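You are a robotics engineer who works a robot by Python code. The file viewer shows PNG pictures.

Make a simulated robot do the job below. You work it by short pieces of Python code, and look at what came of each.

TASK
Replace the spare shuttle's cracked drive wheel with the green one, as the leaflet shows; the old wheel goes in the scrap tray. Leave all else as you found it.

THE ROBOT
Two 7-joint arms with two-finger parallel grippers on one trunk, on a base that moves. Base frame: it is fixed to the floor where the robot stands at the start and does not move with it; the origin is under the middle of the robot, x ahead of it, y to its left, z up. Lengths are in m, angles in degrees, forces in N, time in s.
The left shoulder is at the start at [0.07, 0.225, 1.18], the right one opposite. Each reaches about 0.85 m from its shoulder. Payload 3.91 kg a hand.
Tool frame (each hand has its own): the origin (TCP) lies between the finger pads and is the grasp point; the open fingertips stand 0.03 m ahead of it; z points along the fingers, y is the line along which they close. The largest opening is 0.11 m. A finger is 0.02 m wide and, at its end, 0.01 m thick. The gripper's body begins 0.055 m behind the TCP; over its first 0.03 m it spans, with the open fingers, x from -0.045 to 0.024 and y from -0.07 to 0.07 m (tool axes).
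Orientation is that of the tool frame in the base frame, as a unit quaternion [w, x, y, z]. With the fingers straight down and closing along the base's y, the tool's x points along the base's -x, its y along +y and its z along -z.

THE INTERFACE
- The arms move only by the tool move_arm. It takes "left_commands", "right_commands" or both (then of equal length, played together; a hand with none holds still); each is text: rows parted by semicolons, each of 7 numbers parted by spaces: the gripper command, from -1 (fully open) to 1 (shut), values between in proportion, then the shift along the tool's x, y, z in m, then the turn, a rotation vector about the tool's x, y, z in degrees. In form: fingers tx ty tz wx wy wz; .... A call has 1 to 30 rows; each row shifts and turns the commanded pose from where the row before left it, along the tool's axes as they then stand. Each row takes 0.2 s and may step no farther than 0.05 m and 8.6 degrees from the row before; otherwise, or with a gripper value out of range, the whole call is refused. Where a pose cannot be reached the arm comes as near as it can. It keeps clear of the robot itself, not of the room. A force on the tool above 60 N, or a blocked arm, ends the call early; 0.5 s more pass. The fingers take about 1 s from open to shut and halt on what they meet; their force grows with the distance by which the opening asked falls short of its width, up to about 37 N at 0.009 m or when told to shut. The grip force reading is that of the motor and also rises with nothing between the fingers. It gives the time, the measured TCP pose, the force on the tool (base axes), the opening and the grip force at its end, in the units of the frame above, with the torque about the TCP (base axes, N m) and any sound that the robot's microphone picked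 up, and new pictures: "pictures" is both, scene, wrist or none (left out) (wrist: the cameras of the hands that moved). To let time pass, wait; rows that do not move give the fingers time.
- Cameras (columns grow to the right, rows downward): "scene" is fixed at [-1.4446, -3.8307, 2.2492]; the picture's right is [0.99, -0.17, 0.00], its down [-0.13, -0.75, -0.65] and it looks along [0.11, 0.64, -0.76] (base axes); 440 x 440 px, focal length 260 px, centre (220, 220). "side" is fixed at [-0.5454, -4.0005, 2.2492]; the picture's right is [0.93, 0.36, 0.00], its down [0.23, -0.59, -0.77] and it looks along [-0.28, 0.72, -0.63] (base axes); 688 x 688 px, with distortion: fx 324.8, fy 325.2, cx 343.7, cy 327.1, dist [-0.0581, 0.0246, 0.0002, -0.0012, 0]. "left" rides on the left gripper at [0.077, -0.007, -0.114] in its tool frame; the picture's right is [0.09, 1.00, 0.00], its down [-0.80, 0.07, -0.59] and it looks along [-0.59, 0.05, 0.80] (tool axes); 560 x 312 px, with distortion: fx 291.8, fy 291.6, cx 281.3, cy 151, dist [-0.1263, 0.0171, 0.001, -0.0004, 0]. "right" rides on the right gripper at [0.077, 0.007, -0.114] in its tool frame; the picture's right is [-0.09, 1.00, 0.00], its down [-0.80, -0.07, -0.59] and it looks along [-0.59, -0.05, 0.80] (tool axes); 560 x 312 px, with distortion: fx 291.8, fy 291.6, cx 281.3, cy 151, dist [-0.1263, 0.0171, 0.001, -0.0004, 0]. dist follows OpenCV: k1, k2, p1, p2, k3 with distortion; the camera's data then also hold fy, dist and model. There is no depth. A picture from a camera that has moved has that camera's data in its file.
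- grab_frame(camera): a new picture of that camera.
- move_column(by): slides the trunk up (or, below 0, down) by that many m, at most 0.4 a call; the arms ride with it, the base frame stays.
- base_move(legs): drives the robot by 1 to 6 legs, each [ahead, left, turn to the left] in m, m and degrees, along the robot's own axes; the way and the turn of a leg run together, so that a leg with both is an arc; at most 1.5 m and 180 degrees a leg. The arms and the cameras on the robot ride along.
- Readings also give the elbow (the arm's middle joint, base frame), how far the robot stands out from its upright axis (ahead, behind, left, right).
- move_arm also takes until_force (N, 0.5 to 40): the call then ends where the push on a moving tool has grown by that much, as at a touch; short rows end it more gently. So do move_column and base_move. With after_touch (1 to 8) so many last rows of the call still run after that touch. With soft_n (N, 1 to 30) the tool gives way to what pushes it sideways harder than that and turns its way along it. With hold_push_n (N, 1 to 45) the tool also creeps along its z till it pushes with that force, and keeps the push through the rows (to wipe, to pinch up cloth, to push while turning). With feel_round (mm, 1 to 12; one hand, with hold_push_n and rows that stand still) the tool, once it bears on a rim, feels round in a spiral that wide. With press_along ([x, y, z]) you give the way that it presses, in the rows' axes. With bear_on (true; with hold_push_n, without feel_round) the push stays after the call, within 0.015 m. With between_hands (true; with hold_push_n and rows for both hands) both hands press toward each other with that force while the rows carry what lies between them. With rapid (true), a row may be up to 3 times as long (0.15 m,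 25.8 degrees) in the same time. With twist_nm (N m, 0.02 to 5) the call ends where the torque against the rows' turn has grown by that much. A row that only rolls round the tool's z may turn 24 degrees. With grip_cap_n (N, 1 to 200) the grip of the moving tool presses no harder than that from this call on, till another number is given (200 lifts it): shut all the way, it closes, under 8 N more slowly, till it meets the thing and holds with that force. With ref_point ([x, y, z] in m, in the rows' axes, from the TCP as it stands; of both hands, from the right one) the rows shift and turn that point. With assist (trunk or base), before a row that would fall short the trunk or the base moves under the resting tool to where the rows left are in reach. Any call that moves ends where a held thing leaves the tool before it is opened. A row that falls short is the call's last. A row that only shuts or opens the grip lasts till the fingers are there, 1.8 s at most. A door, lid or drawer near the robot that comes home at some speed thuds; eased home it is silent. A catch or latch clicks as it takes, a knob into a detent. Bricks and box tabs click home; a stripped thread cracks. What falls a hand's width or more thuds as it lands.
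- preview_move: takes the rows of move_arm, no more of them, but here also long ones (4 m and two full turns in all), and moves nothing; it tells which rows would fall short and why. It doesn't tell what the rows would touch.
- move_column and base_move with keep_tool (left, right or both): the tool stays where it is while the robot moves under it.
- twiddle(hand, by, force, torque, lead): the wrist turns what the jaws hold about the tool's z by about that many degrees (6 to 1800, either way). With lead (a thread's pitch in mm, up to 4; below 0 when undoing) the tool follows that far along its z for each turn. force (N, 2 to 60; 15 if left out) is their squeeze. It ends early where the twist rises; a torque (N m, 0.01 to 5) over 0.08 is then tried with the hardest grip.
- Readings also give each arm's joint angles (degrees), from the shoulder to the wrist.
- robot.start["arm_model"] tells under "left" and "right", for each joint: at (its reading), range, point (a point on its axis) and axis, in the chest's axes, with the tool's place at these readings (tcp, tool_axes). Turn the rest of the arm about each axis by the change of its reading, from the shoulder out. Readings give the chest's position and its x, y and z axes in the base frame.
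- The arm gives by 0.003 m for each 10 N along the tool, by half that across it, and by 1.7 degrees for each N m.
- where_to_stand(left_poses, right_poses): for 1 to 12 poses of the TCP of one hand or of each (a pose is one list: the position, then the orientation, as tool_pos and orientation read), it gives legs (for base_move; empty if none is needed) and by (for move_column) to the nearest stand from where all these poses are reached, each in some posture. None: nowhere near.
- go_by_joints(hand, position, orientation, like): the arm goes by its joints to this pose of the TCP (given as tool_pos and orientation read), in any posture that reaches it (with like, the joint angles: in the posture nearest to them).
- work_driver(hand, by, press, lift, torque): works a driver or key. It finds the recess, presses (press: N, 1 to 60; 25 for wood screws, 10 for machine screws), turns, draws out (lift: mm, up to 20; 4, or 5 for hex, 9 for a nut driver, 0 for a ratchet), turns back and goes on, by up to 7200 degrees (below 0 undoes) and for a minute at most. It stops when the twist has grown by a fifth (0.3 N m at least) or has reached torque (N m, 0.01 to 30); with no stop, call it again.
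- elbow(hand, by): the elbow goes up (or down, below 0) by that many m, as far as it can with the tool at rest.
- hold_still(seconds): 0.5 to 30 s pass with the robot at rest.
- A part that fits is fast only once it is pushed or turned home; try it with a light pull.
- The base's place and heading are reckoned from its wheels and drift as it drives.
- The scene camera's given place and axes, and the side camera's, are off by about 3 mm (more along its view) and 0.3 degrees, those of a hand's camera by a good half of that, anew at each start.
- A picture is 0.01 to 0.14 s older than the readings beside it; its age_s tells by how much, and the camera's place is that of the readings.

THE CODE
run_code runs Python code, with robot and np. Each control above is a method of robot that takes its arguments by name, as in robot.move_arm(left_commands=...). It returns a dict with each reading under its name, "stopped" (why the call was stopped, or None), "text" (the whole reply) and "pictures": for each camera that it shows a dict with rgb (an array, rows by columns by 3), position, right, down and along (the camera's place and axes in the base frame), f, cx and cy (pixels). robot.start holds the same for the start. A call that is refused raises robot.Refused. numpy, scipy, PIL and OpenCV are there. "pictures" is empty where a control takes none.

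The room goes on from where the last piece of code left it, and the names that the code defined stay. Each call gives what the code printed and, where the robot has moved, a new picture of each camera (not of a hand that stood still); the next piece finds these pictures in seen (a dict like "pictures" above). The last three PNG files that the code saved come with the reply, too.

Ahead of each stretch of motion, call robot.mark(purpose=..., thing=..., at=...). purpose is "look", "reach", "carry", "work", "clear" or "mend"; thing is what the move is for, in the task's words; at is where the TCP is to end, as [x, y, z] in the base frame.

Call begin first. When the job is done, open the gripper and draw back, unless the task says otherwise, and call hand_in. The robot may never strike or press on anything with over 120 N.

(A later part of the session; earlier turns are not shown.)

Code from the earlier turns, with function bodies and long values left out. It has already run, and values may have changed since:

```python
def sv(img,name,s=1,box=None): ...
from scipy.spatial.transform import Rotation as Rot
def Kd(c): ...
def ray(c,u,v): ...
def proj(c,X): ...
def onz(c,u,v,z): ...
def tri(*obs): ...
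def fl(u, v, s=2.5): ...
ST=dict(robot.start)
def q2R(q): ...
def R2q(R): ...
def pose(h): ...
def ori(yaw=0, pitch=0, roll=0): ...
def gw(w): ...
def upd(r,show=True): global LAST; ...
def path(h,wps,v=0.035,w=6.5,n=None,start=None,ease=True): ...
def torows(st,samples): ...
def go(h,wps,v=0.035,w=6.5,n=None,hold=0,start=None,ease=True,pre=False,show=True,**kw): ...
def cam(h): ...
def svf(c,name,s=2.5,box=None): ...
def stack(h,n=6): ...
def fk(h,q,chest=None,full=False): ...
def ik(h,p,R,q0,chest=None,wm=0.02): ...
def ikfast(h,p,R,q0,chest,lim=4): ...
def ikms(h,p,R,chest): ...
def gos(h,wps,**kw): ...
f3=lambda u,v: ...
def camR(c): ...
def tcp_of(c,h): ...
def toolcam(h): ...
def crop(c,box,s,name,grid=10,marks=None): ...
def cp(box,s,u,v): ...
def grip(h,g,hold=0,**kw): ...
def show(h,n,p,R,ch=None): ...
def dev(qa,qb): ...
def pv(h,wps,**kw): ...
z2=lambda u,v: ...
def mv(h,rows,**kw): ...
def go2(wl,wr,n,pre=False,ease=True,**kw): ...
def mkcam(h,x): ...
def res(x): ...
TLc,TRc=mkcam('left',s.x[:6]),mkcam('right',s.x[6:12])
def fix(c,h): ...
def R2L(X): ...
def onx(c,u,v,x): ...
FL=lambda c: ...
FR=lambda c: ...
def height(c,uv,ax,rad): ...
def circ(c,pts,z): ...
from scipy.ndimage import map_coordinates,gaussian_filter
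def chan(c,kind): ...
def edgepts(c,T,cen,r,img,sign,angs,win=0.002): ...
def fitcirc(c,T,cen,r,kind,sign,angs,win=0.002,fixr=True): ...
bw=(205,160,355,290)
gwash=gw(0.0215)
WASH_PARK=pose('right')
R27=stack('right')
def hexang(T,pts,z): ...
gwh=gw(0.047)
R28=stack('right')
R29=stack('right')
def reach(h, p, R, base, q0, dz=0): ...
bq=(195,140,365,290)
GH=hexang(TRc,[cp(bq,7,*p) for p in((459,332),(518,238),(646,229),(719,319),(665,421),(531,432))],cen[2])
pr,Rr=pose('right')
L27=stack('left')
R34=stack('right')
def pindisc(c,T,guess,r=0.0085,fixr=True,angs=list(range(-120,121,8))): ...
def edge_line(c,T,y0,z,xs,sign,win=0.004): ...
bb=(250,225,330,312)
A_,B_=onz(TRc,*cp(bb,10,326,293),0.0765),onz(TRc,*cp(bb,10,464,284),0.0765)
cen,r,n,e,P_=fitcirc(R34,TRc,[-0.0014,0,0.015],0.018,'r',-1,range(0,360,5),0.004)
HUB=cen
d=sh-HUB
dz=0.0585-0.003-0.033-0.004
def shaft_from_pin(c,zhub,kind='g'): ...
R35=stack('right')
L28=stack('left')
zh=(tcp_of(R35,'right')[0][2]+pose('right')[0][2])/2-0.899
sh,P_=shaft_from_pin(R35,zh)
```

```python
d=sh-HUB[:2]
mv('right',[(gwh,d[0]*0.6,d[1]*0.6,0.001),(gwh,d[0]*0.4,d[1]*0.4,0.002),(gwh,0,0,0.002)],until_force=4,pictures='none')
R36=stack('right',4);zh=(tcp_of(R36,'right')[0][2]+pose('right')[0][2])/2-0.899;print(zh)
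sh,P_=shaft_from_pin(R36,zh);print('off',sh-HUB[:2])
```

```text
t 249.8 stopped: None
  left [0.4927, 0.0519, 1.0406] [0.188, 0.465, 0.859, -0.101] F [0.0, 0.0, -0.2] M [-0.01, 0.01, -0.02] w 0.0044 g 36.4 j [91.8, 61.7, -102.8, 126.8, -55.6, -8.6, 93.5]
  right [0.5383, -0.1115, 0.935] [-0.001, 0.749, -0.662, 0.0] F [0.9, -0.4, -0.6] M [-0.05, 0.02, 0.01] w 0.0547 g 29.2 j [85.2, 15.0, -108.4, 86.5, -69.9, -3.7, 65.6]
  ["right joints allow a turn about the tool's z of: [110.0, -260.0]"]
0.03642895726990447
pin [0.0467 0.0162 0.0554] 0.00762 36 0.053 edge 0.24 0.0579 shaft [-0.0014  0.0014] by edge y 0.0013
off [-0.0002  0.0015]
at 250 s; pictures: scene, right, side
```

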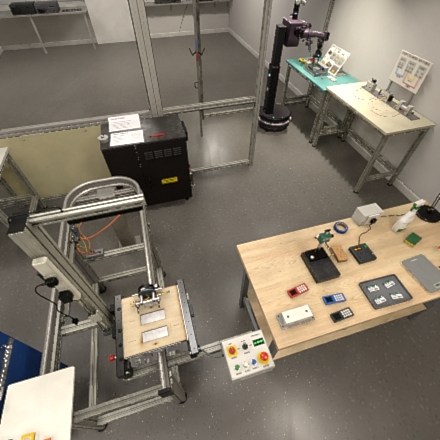

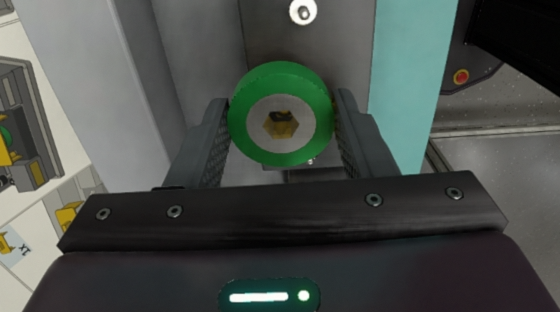

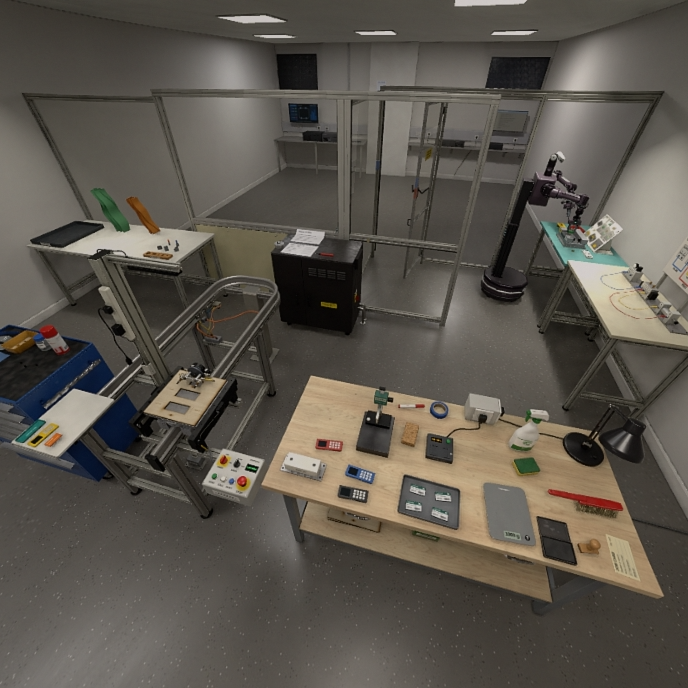

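```python
robot.mark(purpose='work',thing='green drive wheel (slide onto the hex shaft)',at=[0.537,-0.1115,0.914])
mv('right',[(gwh,-0.0001,0.001,0.0008),(gwh,0,0,0.0008)],until_force=4,pictures='none')
R36=stack('right',3);zh=(tcp_of(R36,'right')[0][2]+pose('right')[0][2])/2-0.899;print(zh)
sh,P_=shaft_from_pin(R36,zh);d=sh-HUB[:2];print('off',d)
if np.abs(d).max()<0.0009:
    mv('right',[(gwh,d[0]*0.5,d[1]*0.5,0.001)]+[(gwh,0,0,0.0015)]*4+[(gwh,0,0,0.003)]*7,until_force=8)
    R37=stack('right',3);crop(R37,(195,140,365,312),6,'b.png')
```

```text
t 250.6 stopped: None
  left [0.4927, 0.0518, 1.0406] [0.188, 0.465, 0.859, -0.101] F [-0.7, 0.1, -0.8] M [-0.01, 0.0, 0.02] w 0.0044 g 37.6 j [91.8, 61.7, -102.8, 126.8, -55.6, -8.6, 93.5]
  right [0.5372, -0.1137, 0.931] [-0.001, 0.749, -0.662, 0.0] F [0.2, -0.1, -0.4] M [-0.05, 0.0, -0.02] w 0.0547 g 29.1 j [84.9, 15.0, -108.6, 86.5, -69.6, -4.0, 65.6]
  ["right joints allow a turn about the tool's z of: [110.0, -260.0]"]
0.033081971644910224
pin [0.0461 0.0149 0.0521] 0.0076 40 0.057 edge 0.3 0.0565 shaft [-0.002   0.0001] by edge y -0.0001
off [-0.0007  0.0001]
t 252.4 stopped: stopped in row 6 (right hand): the force on the tool changed by as much as was asked; the commanded pose now lies on the row's line, as far along as the tool got
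  left [0.4931, 0.0519, 1.0403] [0.188, 0.465, 0.859, -0.101] F [0.1, -0.2, 0.0] M [0.02, -0.02, -0.01] w 0.0044 g 37.3 j [91.8, 61.7, -102.8, 126.8, -55.6, -8.5, 93.5]
  right [0.5373, -0.1115, 0.9298] [-0.001, 0.749, -0.662, 0.0] F [0.3, -0.6, -0.3] M [-0.01, 0.01, 0.03] w 0.0547 g 28.9 j [84.6, 15.0, -108.5, 86.3, -69.6, -4.2, 65.4]
  ["right joints allow a turn about the tool's z of: [110.0, -260.0]", "stopped in row 6 (right hand): the force on the tool changed by as much as was asked; the commanded pose now lies on the row's line, as far along as the tool got"]
at 252 s; pictures: scene, right, side, b.png
```

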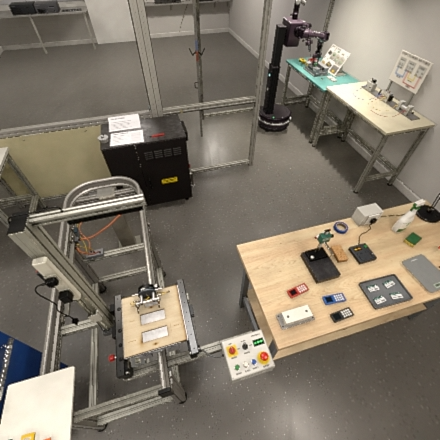

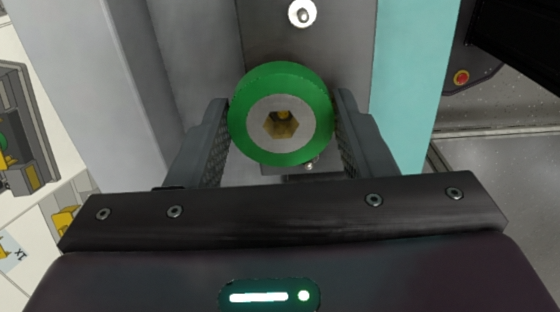

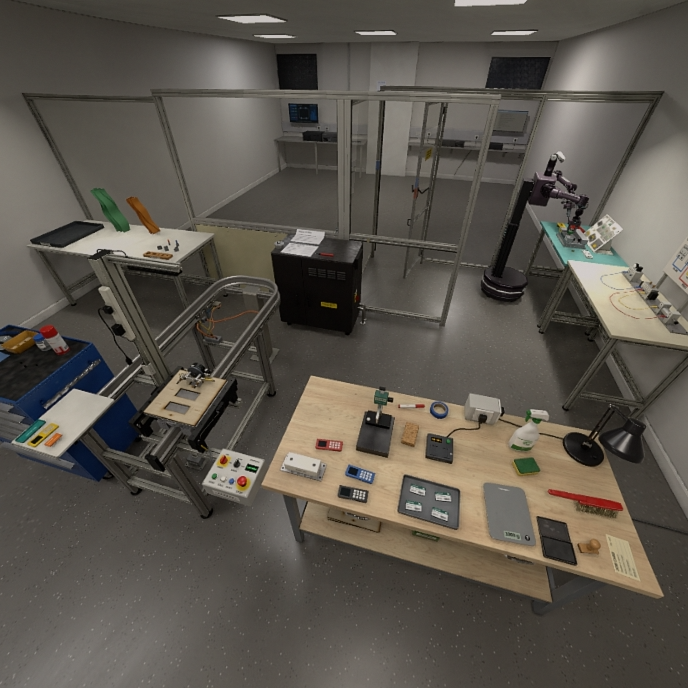

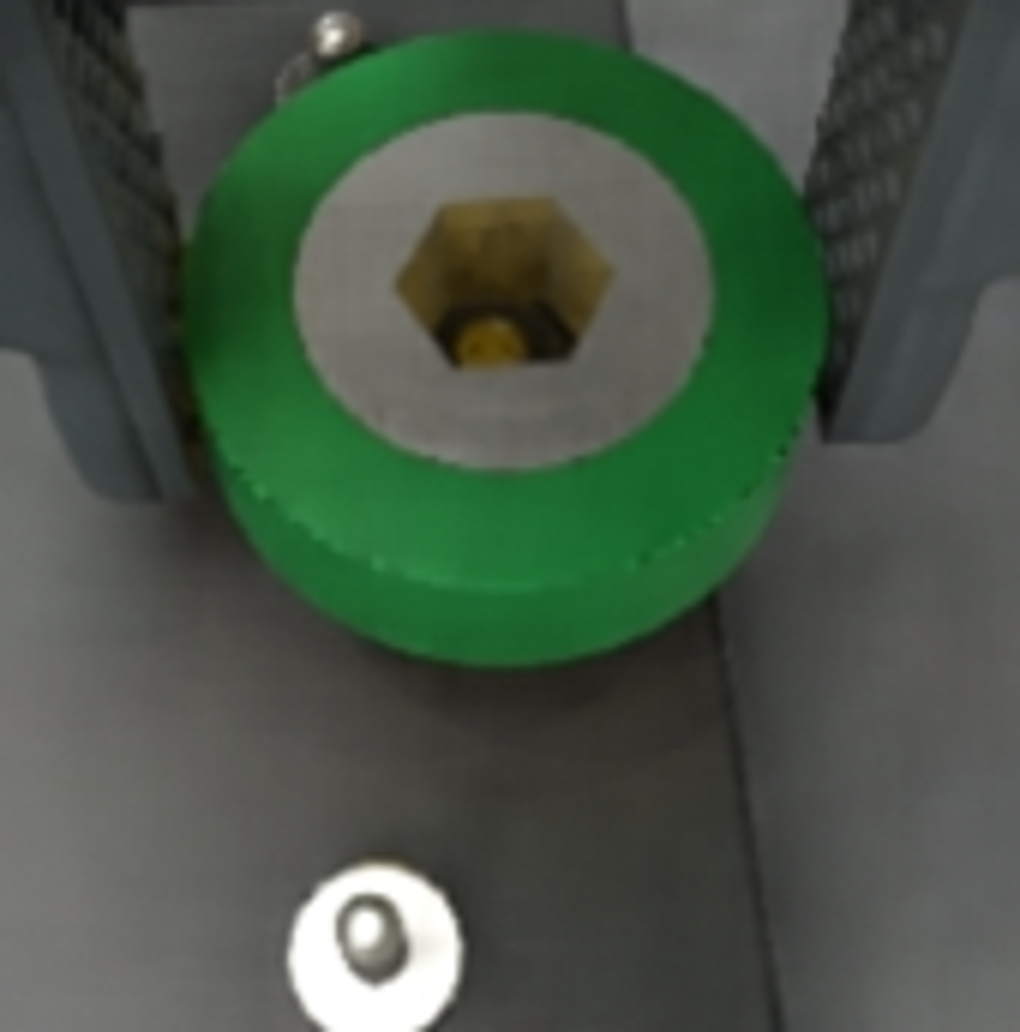

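```python
sh,P_=shaft_from_pin(R37,0.0318);print('off',sh-HUB[:2])
print(fitcirc(R37,TRc,HUB,0.018,'r',-1,range(0,360,5),0.002)[:4])
print('thread hole',onz(TRc,*cp((195,140,365,312),6,491,348),0.029))
crop(R37,(255,165,305,210),20,'b.png')
```

```text
pin [0.0462 0.0155 0.0508] 0.00766 40 0.056 edge 0.28 0.0573 shaft [-0.0019  0.0006] by edge y 0.0007
off [-0.0006  0.0007]
(array([-0.0013, -0.0001,  0.0147]), 0.018, 72, np.float64(0.06235667295982801))
thread hole [-0.0025  0.001   0.029 ]
at 252 s; pictures: b.png
```

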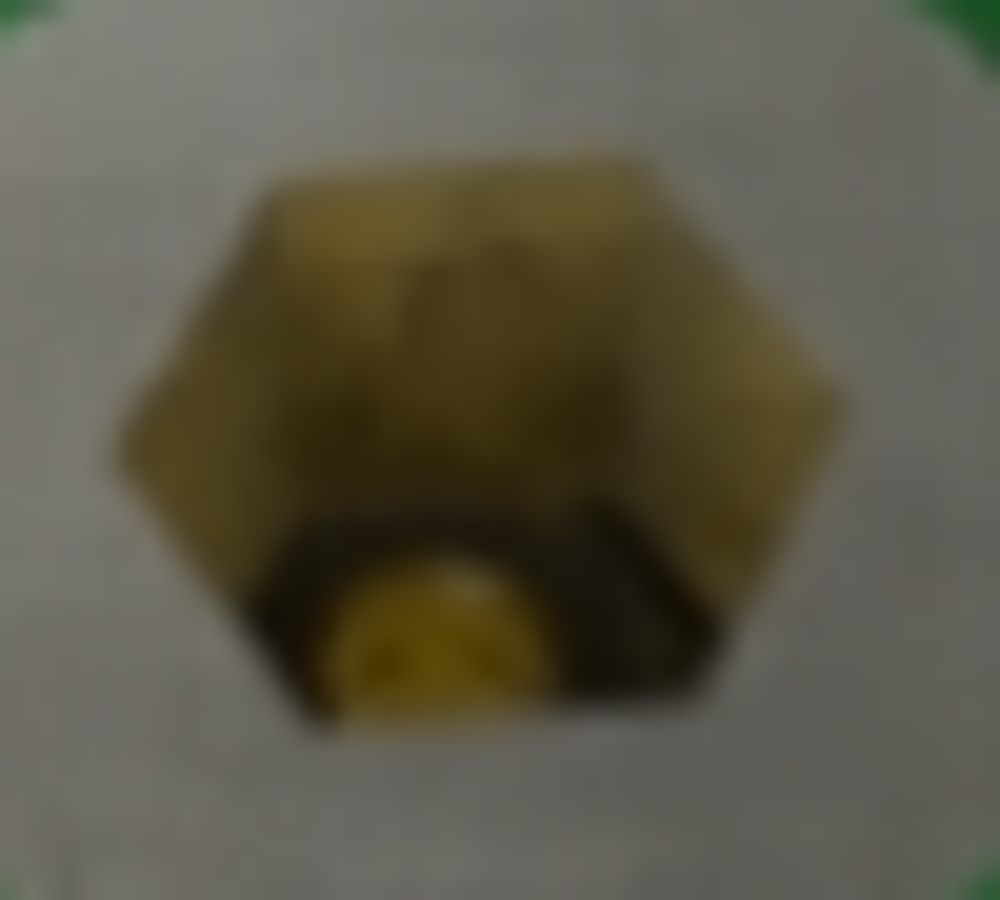

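```python
mv('right',[(gwh,-0.0003,0.0004,0),(gwh,-0.0003,0.0003,0),(gwh,-0.0001,0.0002,0)]+[(gwh,)]*10,hold_push_n=5)
R38=stack('right',3);crop(R38,(195,140,365,312),6,'b.png')
zh=(tcp_of(R38,'right')[0][2]+pose('right')[0][2])/2-0.899;print(zh)
sh,P_=shaft_from_pin(R38,zh);print('off',sh-HUB[:2])
```

```text
t 255.3 stopped: None
  left [0.4925, 0.0518, 1.0408] [0.188, 0.465, 0.859, -0.101] F [0.7, 0.5, -0.2] M [-0.01, 0.0, 0.04] w 0.0044 g 37.2 j [91.8, 61.7, -102.8, 126.8, -55.6, -8.6, 93.5]
  right [0.5359, -0.1108, 0.9131] [-0.001, 0.75, -0.661, 0.0] F [0.2, -2.3, 2.4] M [0.04, 0.01, 0.0] w 0.0547 g 29.3 j [82.7, 14.2, -109.5, 84.4, -67.9, -5.3, 64.4]
  ["right joints allow a turn about the tool's z of: [110.0, -260.0]"]
0.014518708629893018
pin [0.0472 0.0142 0.0335] 0.00764 45 0.054 edge 0.15 0.056 shaft [-0.001  -0.0006] by edge y -0.0006
off [ 0.0003 -0.0005]
at 255 s; pictures: scene, right, side, b.png
```

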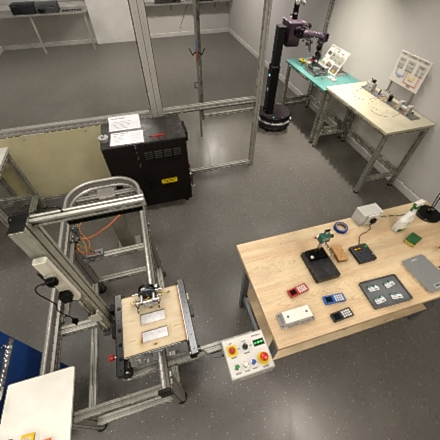

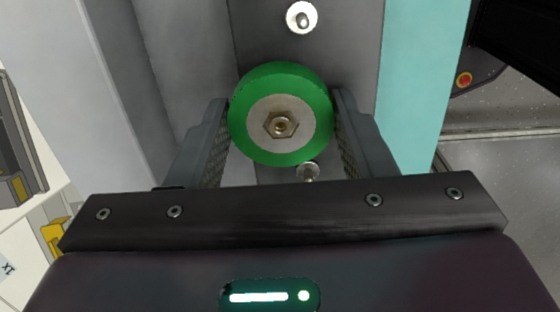

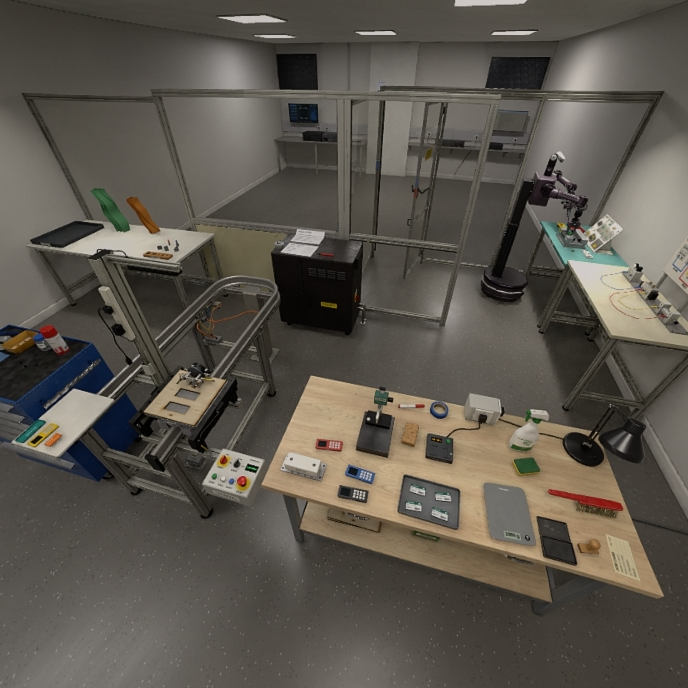

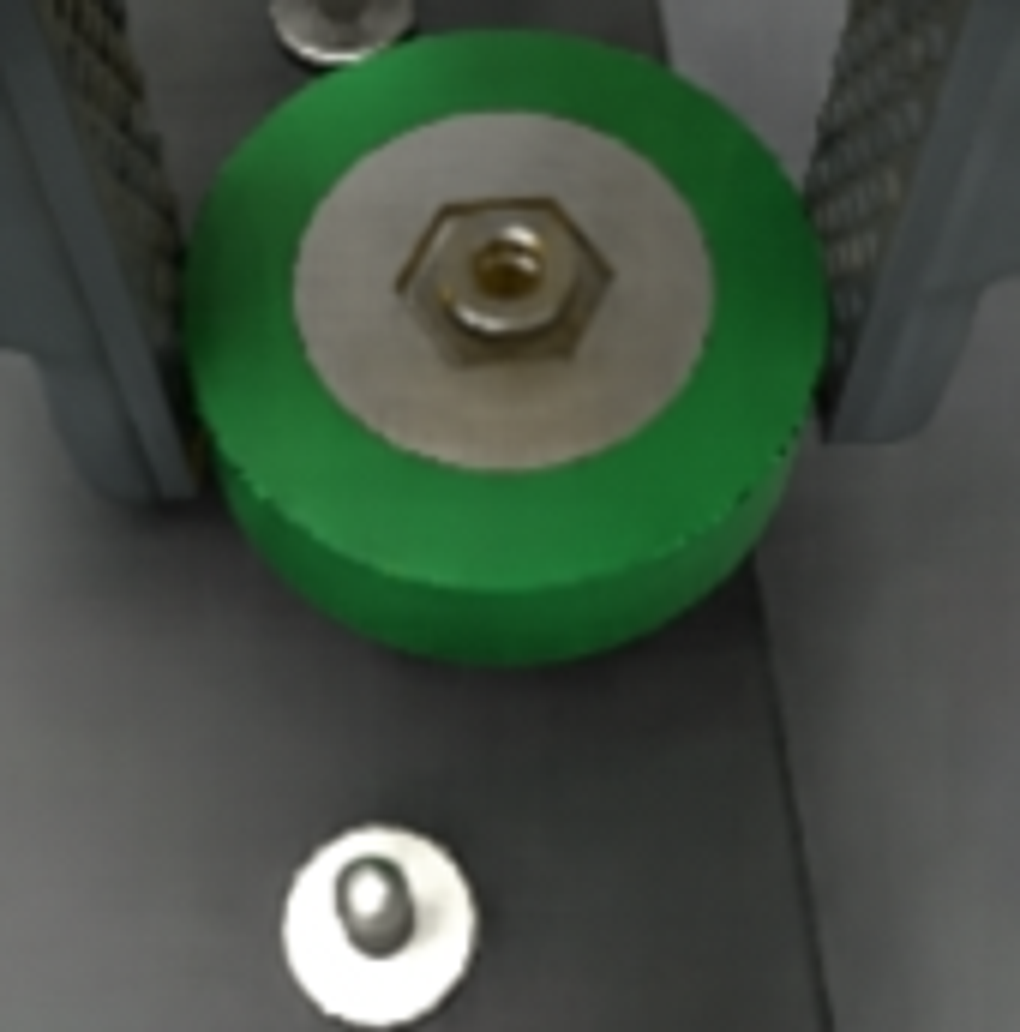

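```python
mv('right',[(gwh,)]*4,hold_push_n=12,pictures='none')
pr,Rr=pose('right');AX2=(pr+Rr.apply(HUB))[:2];print(AX2)
robot.mark(purpose='clear',thing='green drive wheel',at=(pr+[0,0,0.045]).round(3).tolist())
grip('right',gw(0.068),pictures='none')
R39=stack('right',3)
DRIFT=np.array([0.0005,0.002,0])
t=WASH_PARK[0]+DRIFT+[0,0,0.026]
robot.mark(purpose='reach',thing='brass washer',at=t.round(3).tolist())
gos('right',[(pr+[0,0,0.04],Rr,None),((0.548,-0.26,0.96),ori(108),gw(0.055)),((t[0],t[1]+0.004,0.90),ori(115),gw(0.042)),(t,ori(115),gw(0.042))],v=0.035)
R40=stack('right');p,R=tcp_of(R40,'right');zt=(p[2]+pose('right')[0][2])/2-0.807
cen,r,n,e,P_=fitcirc(R40,TRc,[0,0,zt],0.014,'rb',-1,range(90,271,5),0.005,fixr=False);print(cen,r,n,e)
crop(R40,bw,7,'a.png',marks=P_);crop(R39,(195,140,365,312),4,'b.png')
```

```text
t 256.3 stopped: None
  left [0.4921, 0.053, 1.0398] [0.188, 0.465, 0.859, -0.101] F [-0.1, 0.3, 0.1] M [0.0, -0.01, -0.02] w 0.0044 g 36.7 j [91.7, 61.6, -102.9, 126.6, -55.5, -8.5, 93.4]
  right [0.5359, -0.1109, 0.9131] [-0.001, 0.75, -0.661, 0.0] F [-0.2, 0.1, 11.2] M [-0.03, 0.05, -0.03] w 0.0547 g 29.1 j [82.6, 14.2, -109.5, 84.2, -67.8, -5.2, 64.1]
  ["right joints allow a turn about the tool's z of: [120.0, -260.0]"]
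[ 0.5358 -0.1096]
t 257.6 stopped: None
  left [0.4924, 0.0538, 1.0396] [0.188, 0.465, 0.859, -0.101] F [-0.2, 0.9, 0.2] M [-0.02, 0.0, 0.02] w 0.0044 g 37.0 j [91.8, 61.7, -102.8, 126.8, -55.6, -8.6, 93.5]
  right [0.537, -0.1126, 0.9117] [0.001, 0.75, -0.662, -0.002] F [0.6, -0.1, 0.4] M [-0.02, -0.03, 0.01] w 0.0687 g 0.0 j [82.6, 14.0, -109.4, 84.0, -68.1, -5.1, 64.1]
  ["right joints allow a turn about the tool's z of: [110.0, -260.0]"]
t 261.5 stopped: None
  left [0.4924, 0.0502, 1.0399] [0.19, 0.464, 0.859, -0.1] F [-0.3, 1.0, -0.5] M [0.0, -0.01, 0.01] w 0.0044 g 37.1 j [91.5, 61.6, -103.0, 126.6, -55.3, -8.8, 93.2]
  right [0.5667, -0.3561, 0.8534] [-0.003, 0.843, -0.537, 0.003] F [-0.5, -0.4, 0.3] M [0.03, 0.01, 0.0] w 0.0416 g 0.1 j [81.6, 43.0, -120.0, 82.7, -53.3, -2.2, 16.7]
  ["right joints allow a turn about the tool's z of: [170.0, -200.0]"]
[-0.0004 -0.0033  0.0469] 0.013960732052264732 37 0.057815278102930565
at 262 s; pictures: scene, right, side, a.png, b.png
```

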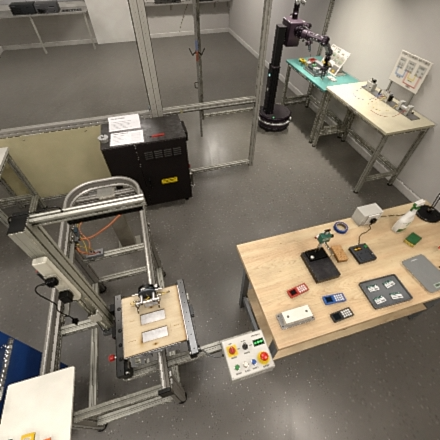

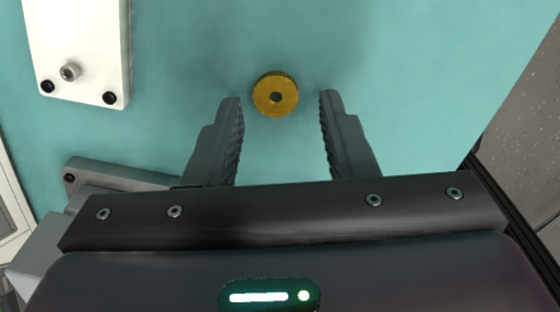

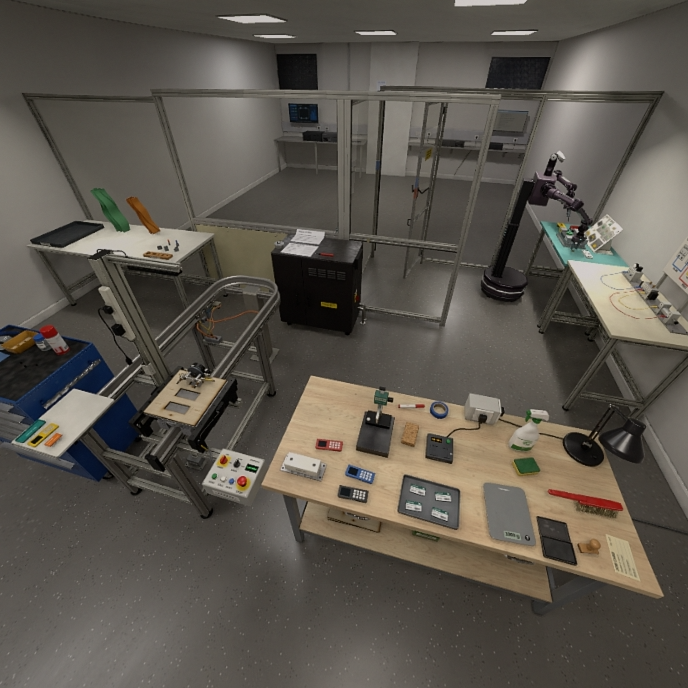

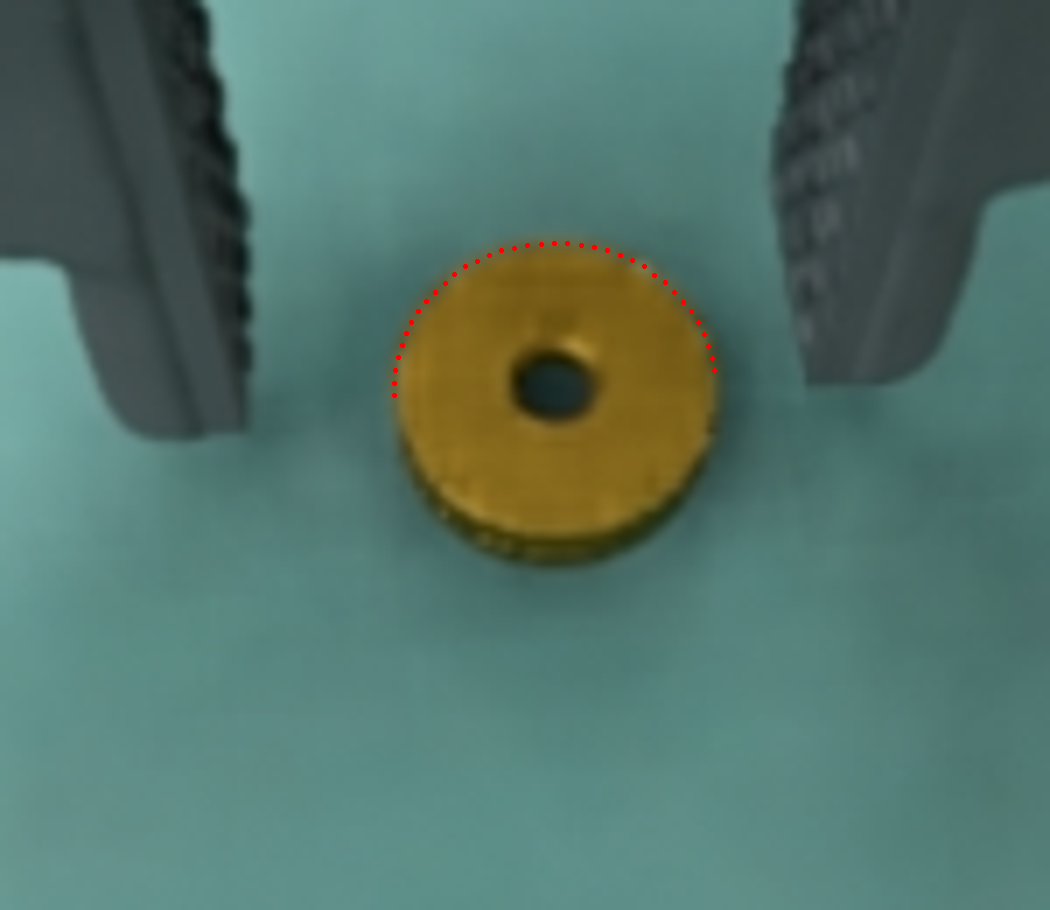

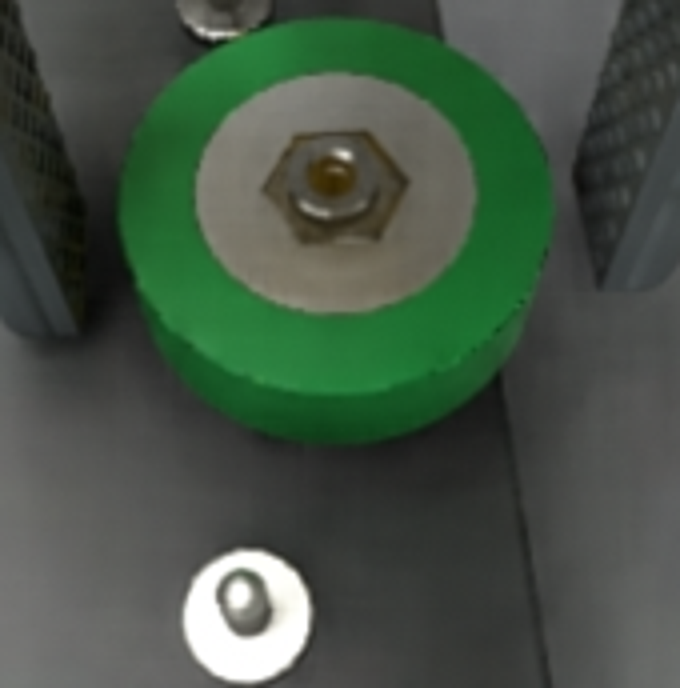

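```python
pr,Rr=pose('right')
t=pr+Rr.apply(cen)+[0,0,0.0243]
gos('right',[(t+[0,0,0.012],ori(115),gw(0.037)),(t,ori(115),gw(0.037))],v=0.008,until_force=3,pictures='none')
R41=stack('right',3);cen,r,n,e,P_=fitcirc(R41,TRc,[0,0,0.024],0.014,'rb',-1,range(90,271,5),0.004);print(cen,n,e)
mv('right',[(gwash,0,float(np.clip(cen[1],-.002,.002))*0.7,0),(gwash,),(gwash,),(gwash,)])
R42=stack('right');WC,r,n,e,P_=fitcirc(R42,TRc,[0,0,0.024],0.014,'rb',-1,range(100,261,5),0.003);print(WC,n,e)
crop(R42,bw,7,'a.png',marks=P_)
```

```text
t 262.9 stopped: None
  left [0.4924, 0.0503, 1.0399] [0.19, 0.464, 0.859, -0.1] F [0.6, 0.1, -1.0] M [-0.03, -0.01, 0.03] w 0.0044 g 37.3 j [91.5, 61.6, -103.0, 126.6, -55.3, -8.8, 93.2]
  right [0.5704, -0.3543, 0.8306] [0.0, 0.844, -0.536, -0.002] F [0.4, -0.3, 0.4] M [-0.01, -0.07, -0.03] w 0.0367 g 0.1 j [78.4, 39.9, -120.0, 77.4, -51.4, -1.0, 15.5]
  ["right joints allow a turn about the tool's z of: [170.0, -200.0]"]
[-0.0001  0.0012  0.0232] 37 0.06339668124900888
t 264.4 stopped: None
  left [0.4923, 0.0506, 1.0398] [0.19, 0.464, 0.859, -0.1] F [0.2, -0.1, -0.6] M [0.05, -0.01, 0.01] w 0.0044 g 37.1 j [91.5, 61.6, -103.0, 126.6, -55.3, -8.8, 93.2]
  right [0.5699, -0.354, 0.8303] [-0.001, 0.844, -0.536, -0.002] F [0.8, 1.0, 2.9] M [0.01, -0.04, 0.0] w 0.0273 g 21.8 j [78.3, 40.1, -120.0, 77.5, -51.3, -1.0, 15.4]
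  ["right joints allow a turn about the tool's z of: [170.0, -200.0]"]
[-0.0002 -0.0001  0.0236] 33 0.05297593290866376
at 264 s; pictures: scene, right, side, a.png
```

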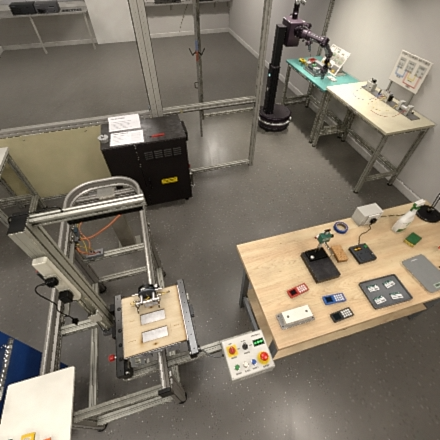

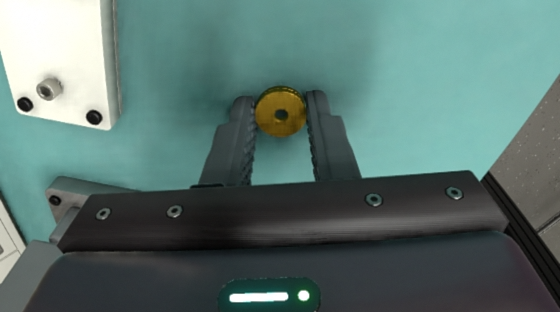

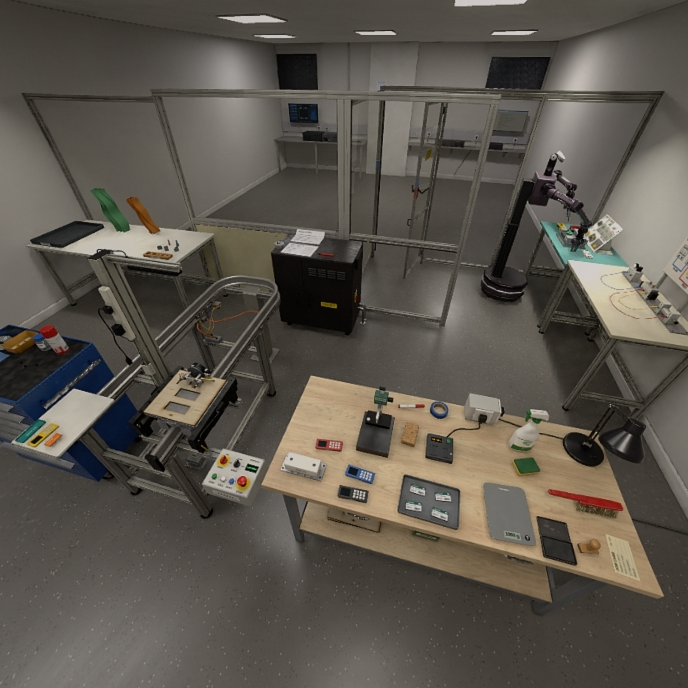

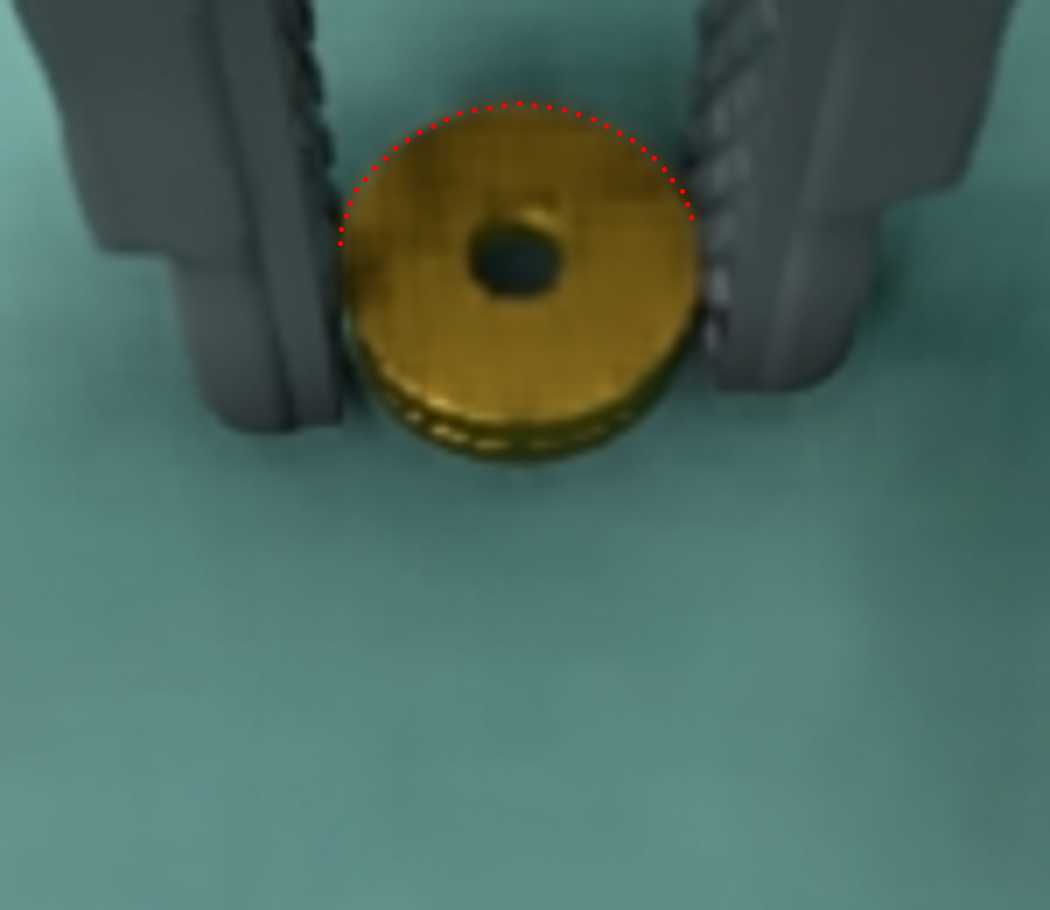

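```python
pr,Rr=pose('right')
t=np.array([0.5365,-0.1108,0.9385])
robot.mark(purpose='carry',thing='brass washer (onto the green wheel)',at=[0.5365,-0.1108,0.929])
gos('right',[(pr+[0,0,0.06],Rr,None),((0.555,-0.28,0.96),ori(108),None),((0.538,-0.135,0.963),ori(98),None),(t+[0,0,0.012],ori(97),None),(t,ori(97),None)],v=0.033)
def hub_under(c,zh,angs):
    cen,r,n,e,P_=fitcirc(c,TRc,[0,0,zh],0.018,'r',-1,angs,0.004,fixr=False);print('hub',cen,round(r,5),n,round(e,3));return cen,P_
R43=stack('right');zh=(tcp_of(R43,'right')[0][2]+pose('right')[0][2])/2-0.8987;print(zh)
cen,P_=hub_under(R43,zh,range(-65,66,3));sh,_=shaft_from_pin(R43,zh)
crop(R43,bw,7,'a.png',marks=P_)
```

```text
t 267.6 stopped: None
  left [0.4926, 0.0506, 1.0398] [0.189, 0.464, 0.859, -0.1] F [0.1, 0.6, -0.3] M [0.02, 0.01, 0.02] w 0.0044 g 36.7 j [91.6, 61.6, -102.9, 126.7, -55.4, -8.8, 93.4]
  right [0.5363, -0.1103, 0.9362] [0.0, 0.751, -0.661, 0.002] F [0.1, 0.6, -0.2] M [-0.02, 0.01, 0.01] w 0.0273 g 22.1 j [84.6, 14.9, -107.5, 86.8, -70.8, -4.5, 65.8]
  ["right joints allow a turn about the tool's z of: [110.0, -260.0]"]
0.03834381913827667
hub [ 0.0001 -0.0009  0.0383] 0.01798 44 0.059
pin [0.0478 0.0139 0.0573] 0.00762 34 0.054 edge 0.25 0.0555 shaft [-0.0003 -0.0009] by edge y -0.0011
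at 268 s; pictures: scene, right, side, a.png
```

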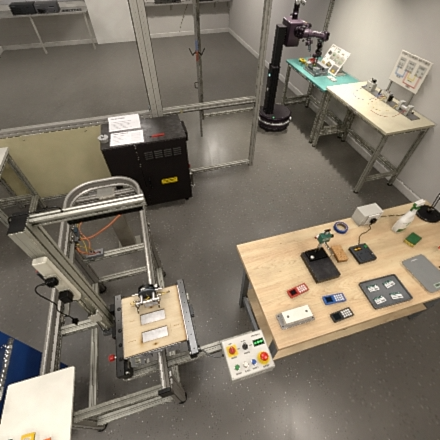

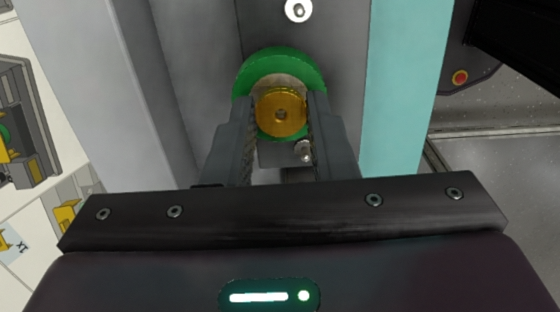

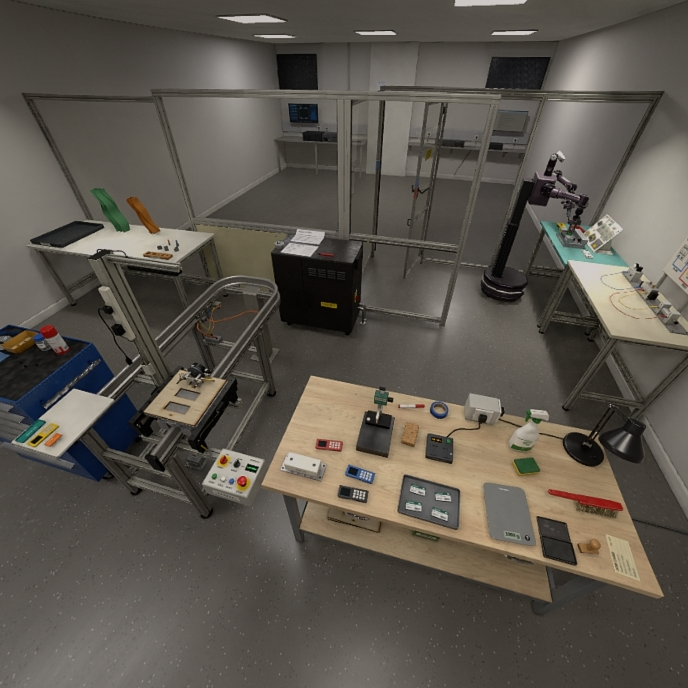

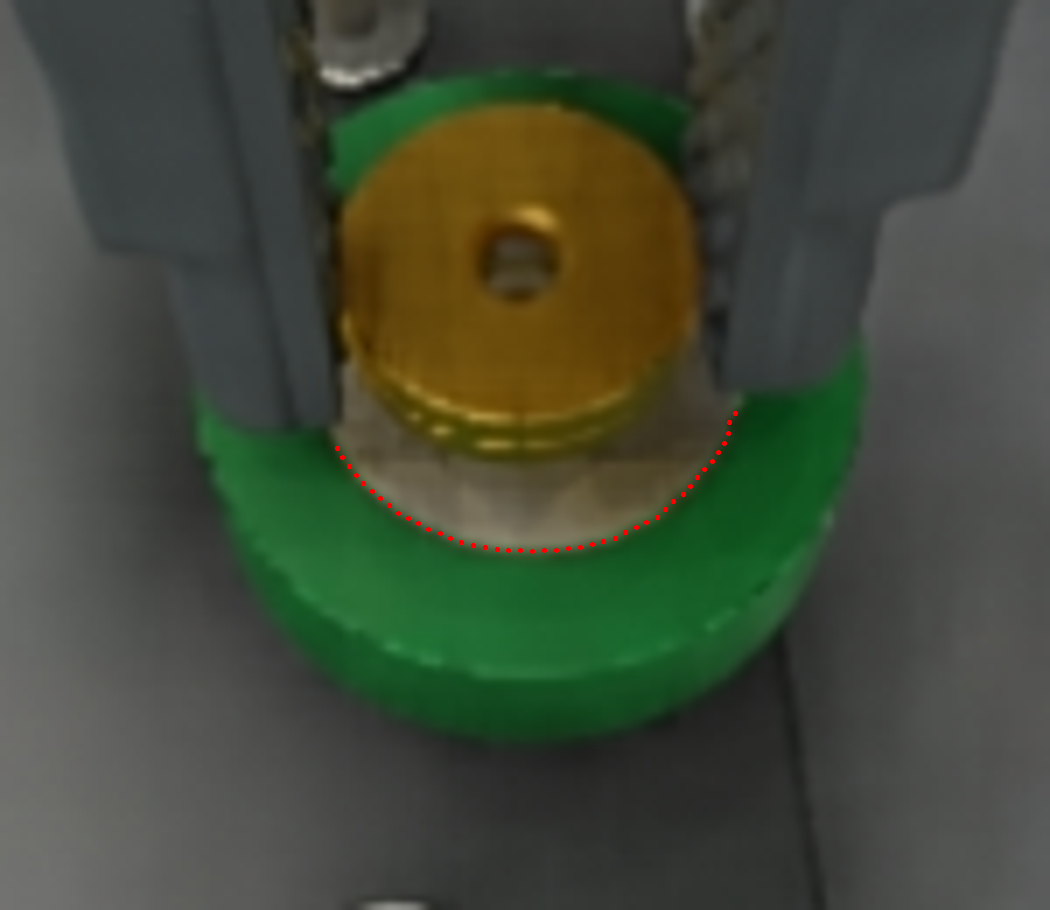

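```python
mv('right',[(gwash,0,-0.0006,0.0015)]+[(gwash,0,0,0.0015)]*8,until_force=4)
R44=stack('right');zh=(tcp_of(R44,'right')[0][2]+pose('right')[0][2])/2-0.8987;print(zh)
cen,P_=hub_under(R44,zh,range(-55,56,3));sh,_=shaft_from_pin(R44,zh)
print(fitcirc(R44,TRc,WC,0.014,'rb',-1,range(100,261,5),0.002)[:4])
L29=stack('left');crop(R44,bw,6,'a.png',marks=P_);crop(L29,(290,175,370,250),10,'b.png')
```

```text
t 269.3 stopped: stopped in row 6 (right hand): the force on the tool changed by as much as was asked; the commanded pose now lies on the row's line, as far along as the tool got
  left [0.4921, 0.0533, 1.0396] [0.189, 0.464, 0.859, -0.1] F [0.2, 0.3, 0.5] M [-0.03, 0.02, 0.0] w 0.0044 g 37.1 j [91.6, 61.6, -102.9, 126.7, -55.4, -8.7, 93.3]
  right [0.535, -0.1091, 0.9312] [0.0, 0.751, -0.661, 0.002] F [-0.2, 0.4, -0.5] M [0.0, 0.03, -0.02] w 0.0273 g 21.9 j [84.0, 14.3, -107.8, 86.0, -70.4, -4.8, 65.5]
  ["right joints allow a turn about the tool's z of: [110.0, -260.0]", "stopped in row 6 (right hand): the force on the tool changed by as much as was asked; the commanded pose now lies on the row's line, as far along as the tool got"]
0.03261606528870531
hub [ 0.0029 -0.0011  0.0326] 0.018 37 0.061
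pin [0.0509 0.0138 0.0516] 0.00774 32 0.076 edge 0.33 0.0553 shaft [ 0.0028 -0.0011] by edge y -0.0013
(array([0.0005, 0.    , 0.0221]), 0.014, 33, np.float64(0.06891917209333152))
at 269 s; pictures: scene, right, side, a.png, b.png
```

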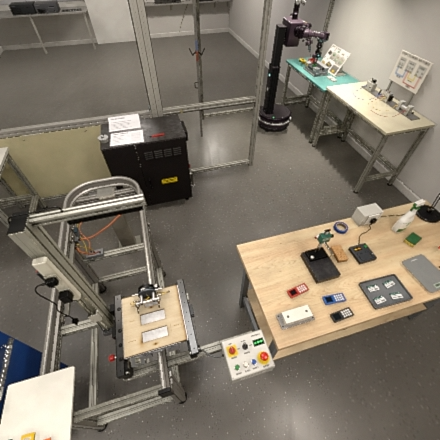

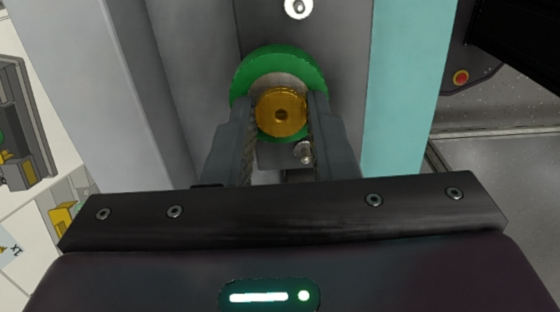

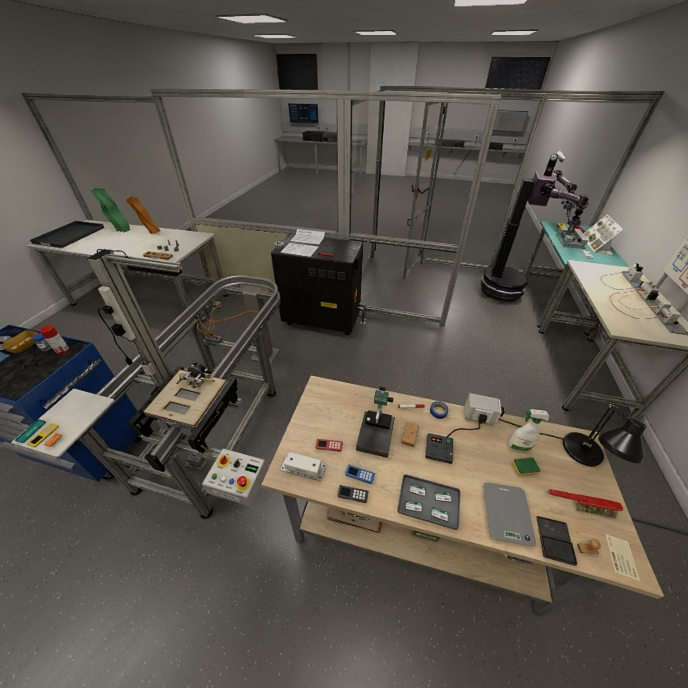

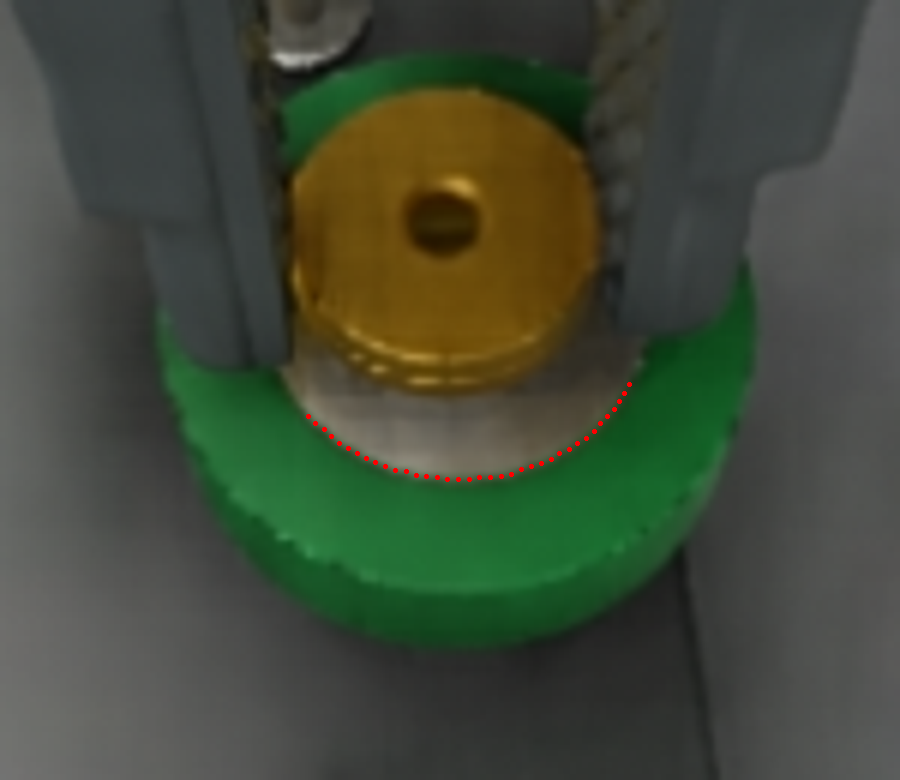

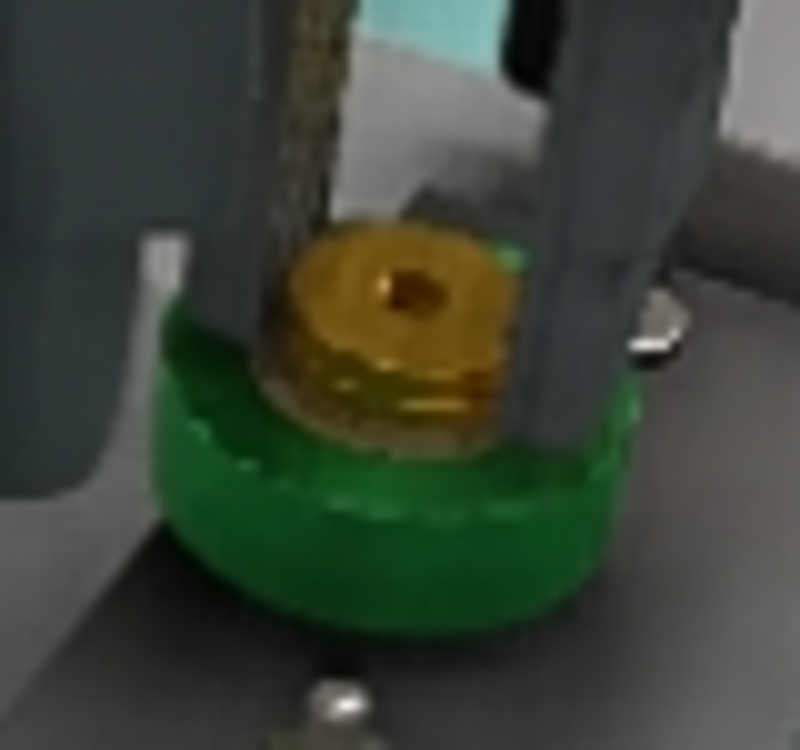

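```python
mv('right',[(gwash,0.00075,-0.00028,0)]*4+[(gwash,)]*5,hold_push_n=3)
R44=stack('right');zh=(tcp_of(R44,'right')[0][2]+pose('right')[0][2])/2-0.8987;print(zh)
cen,P_=hub_under(R44,zh,range(-55,56,3));sh,_=shaft_from_pin(R44,zh)
L29=stack('left');crop(R44,bw,6,'a.png',marks=P_);crop(L29,(290,175,370,250),10,'b.png')
```

```text
t 271.4 stopped: None
  left [0.4918, 0.0536, 1.0398] [0.189, 0.464, 0.859, -0.1] F [-1.0, 0.1, 0.4] M [0.04, 0.02, 0.0] w 0.0044 g 36.5 j [91.6, 61.6, -102.9, 126.7, -55.4, -8.7, 93.3]
  right [0.5373, -0.1113, 0.928] [0.0, 0.751, -0.66, 0.0] F [-1.6, 1.8, 1.2] M [0.06, 0.06, 0.02] w 0.0273 g 21.4 j [83.6, 14.7, -107.9, 85.5, -69.9, -4.7, 64.6]
  ["right joints allow a turn about the tool's z of: [110.0, -260.0]"]
0.029731586687038902
hub [0.0006 0.0002 0.0297] 0.01764 37 0.064
pin [0.0479 0.015  0.0487] 0.00761 36 0.055 edge 0.4 0.0565 shaft [-0.0001  0.    ] by edge y -0.0001
at 271 s; pictures: scene, right, side, a.png, b.png
```

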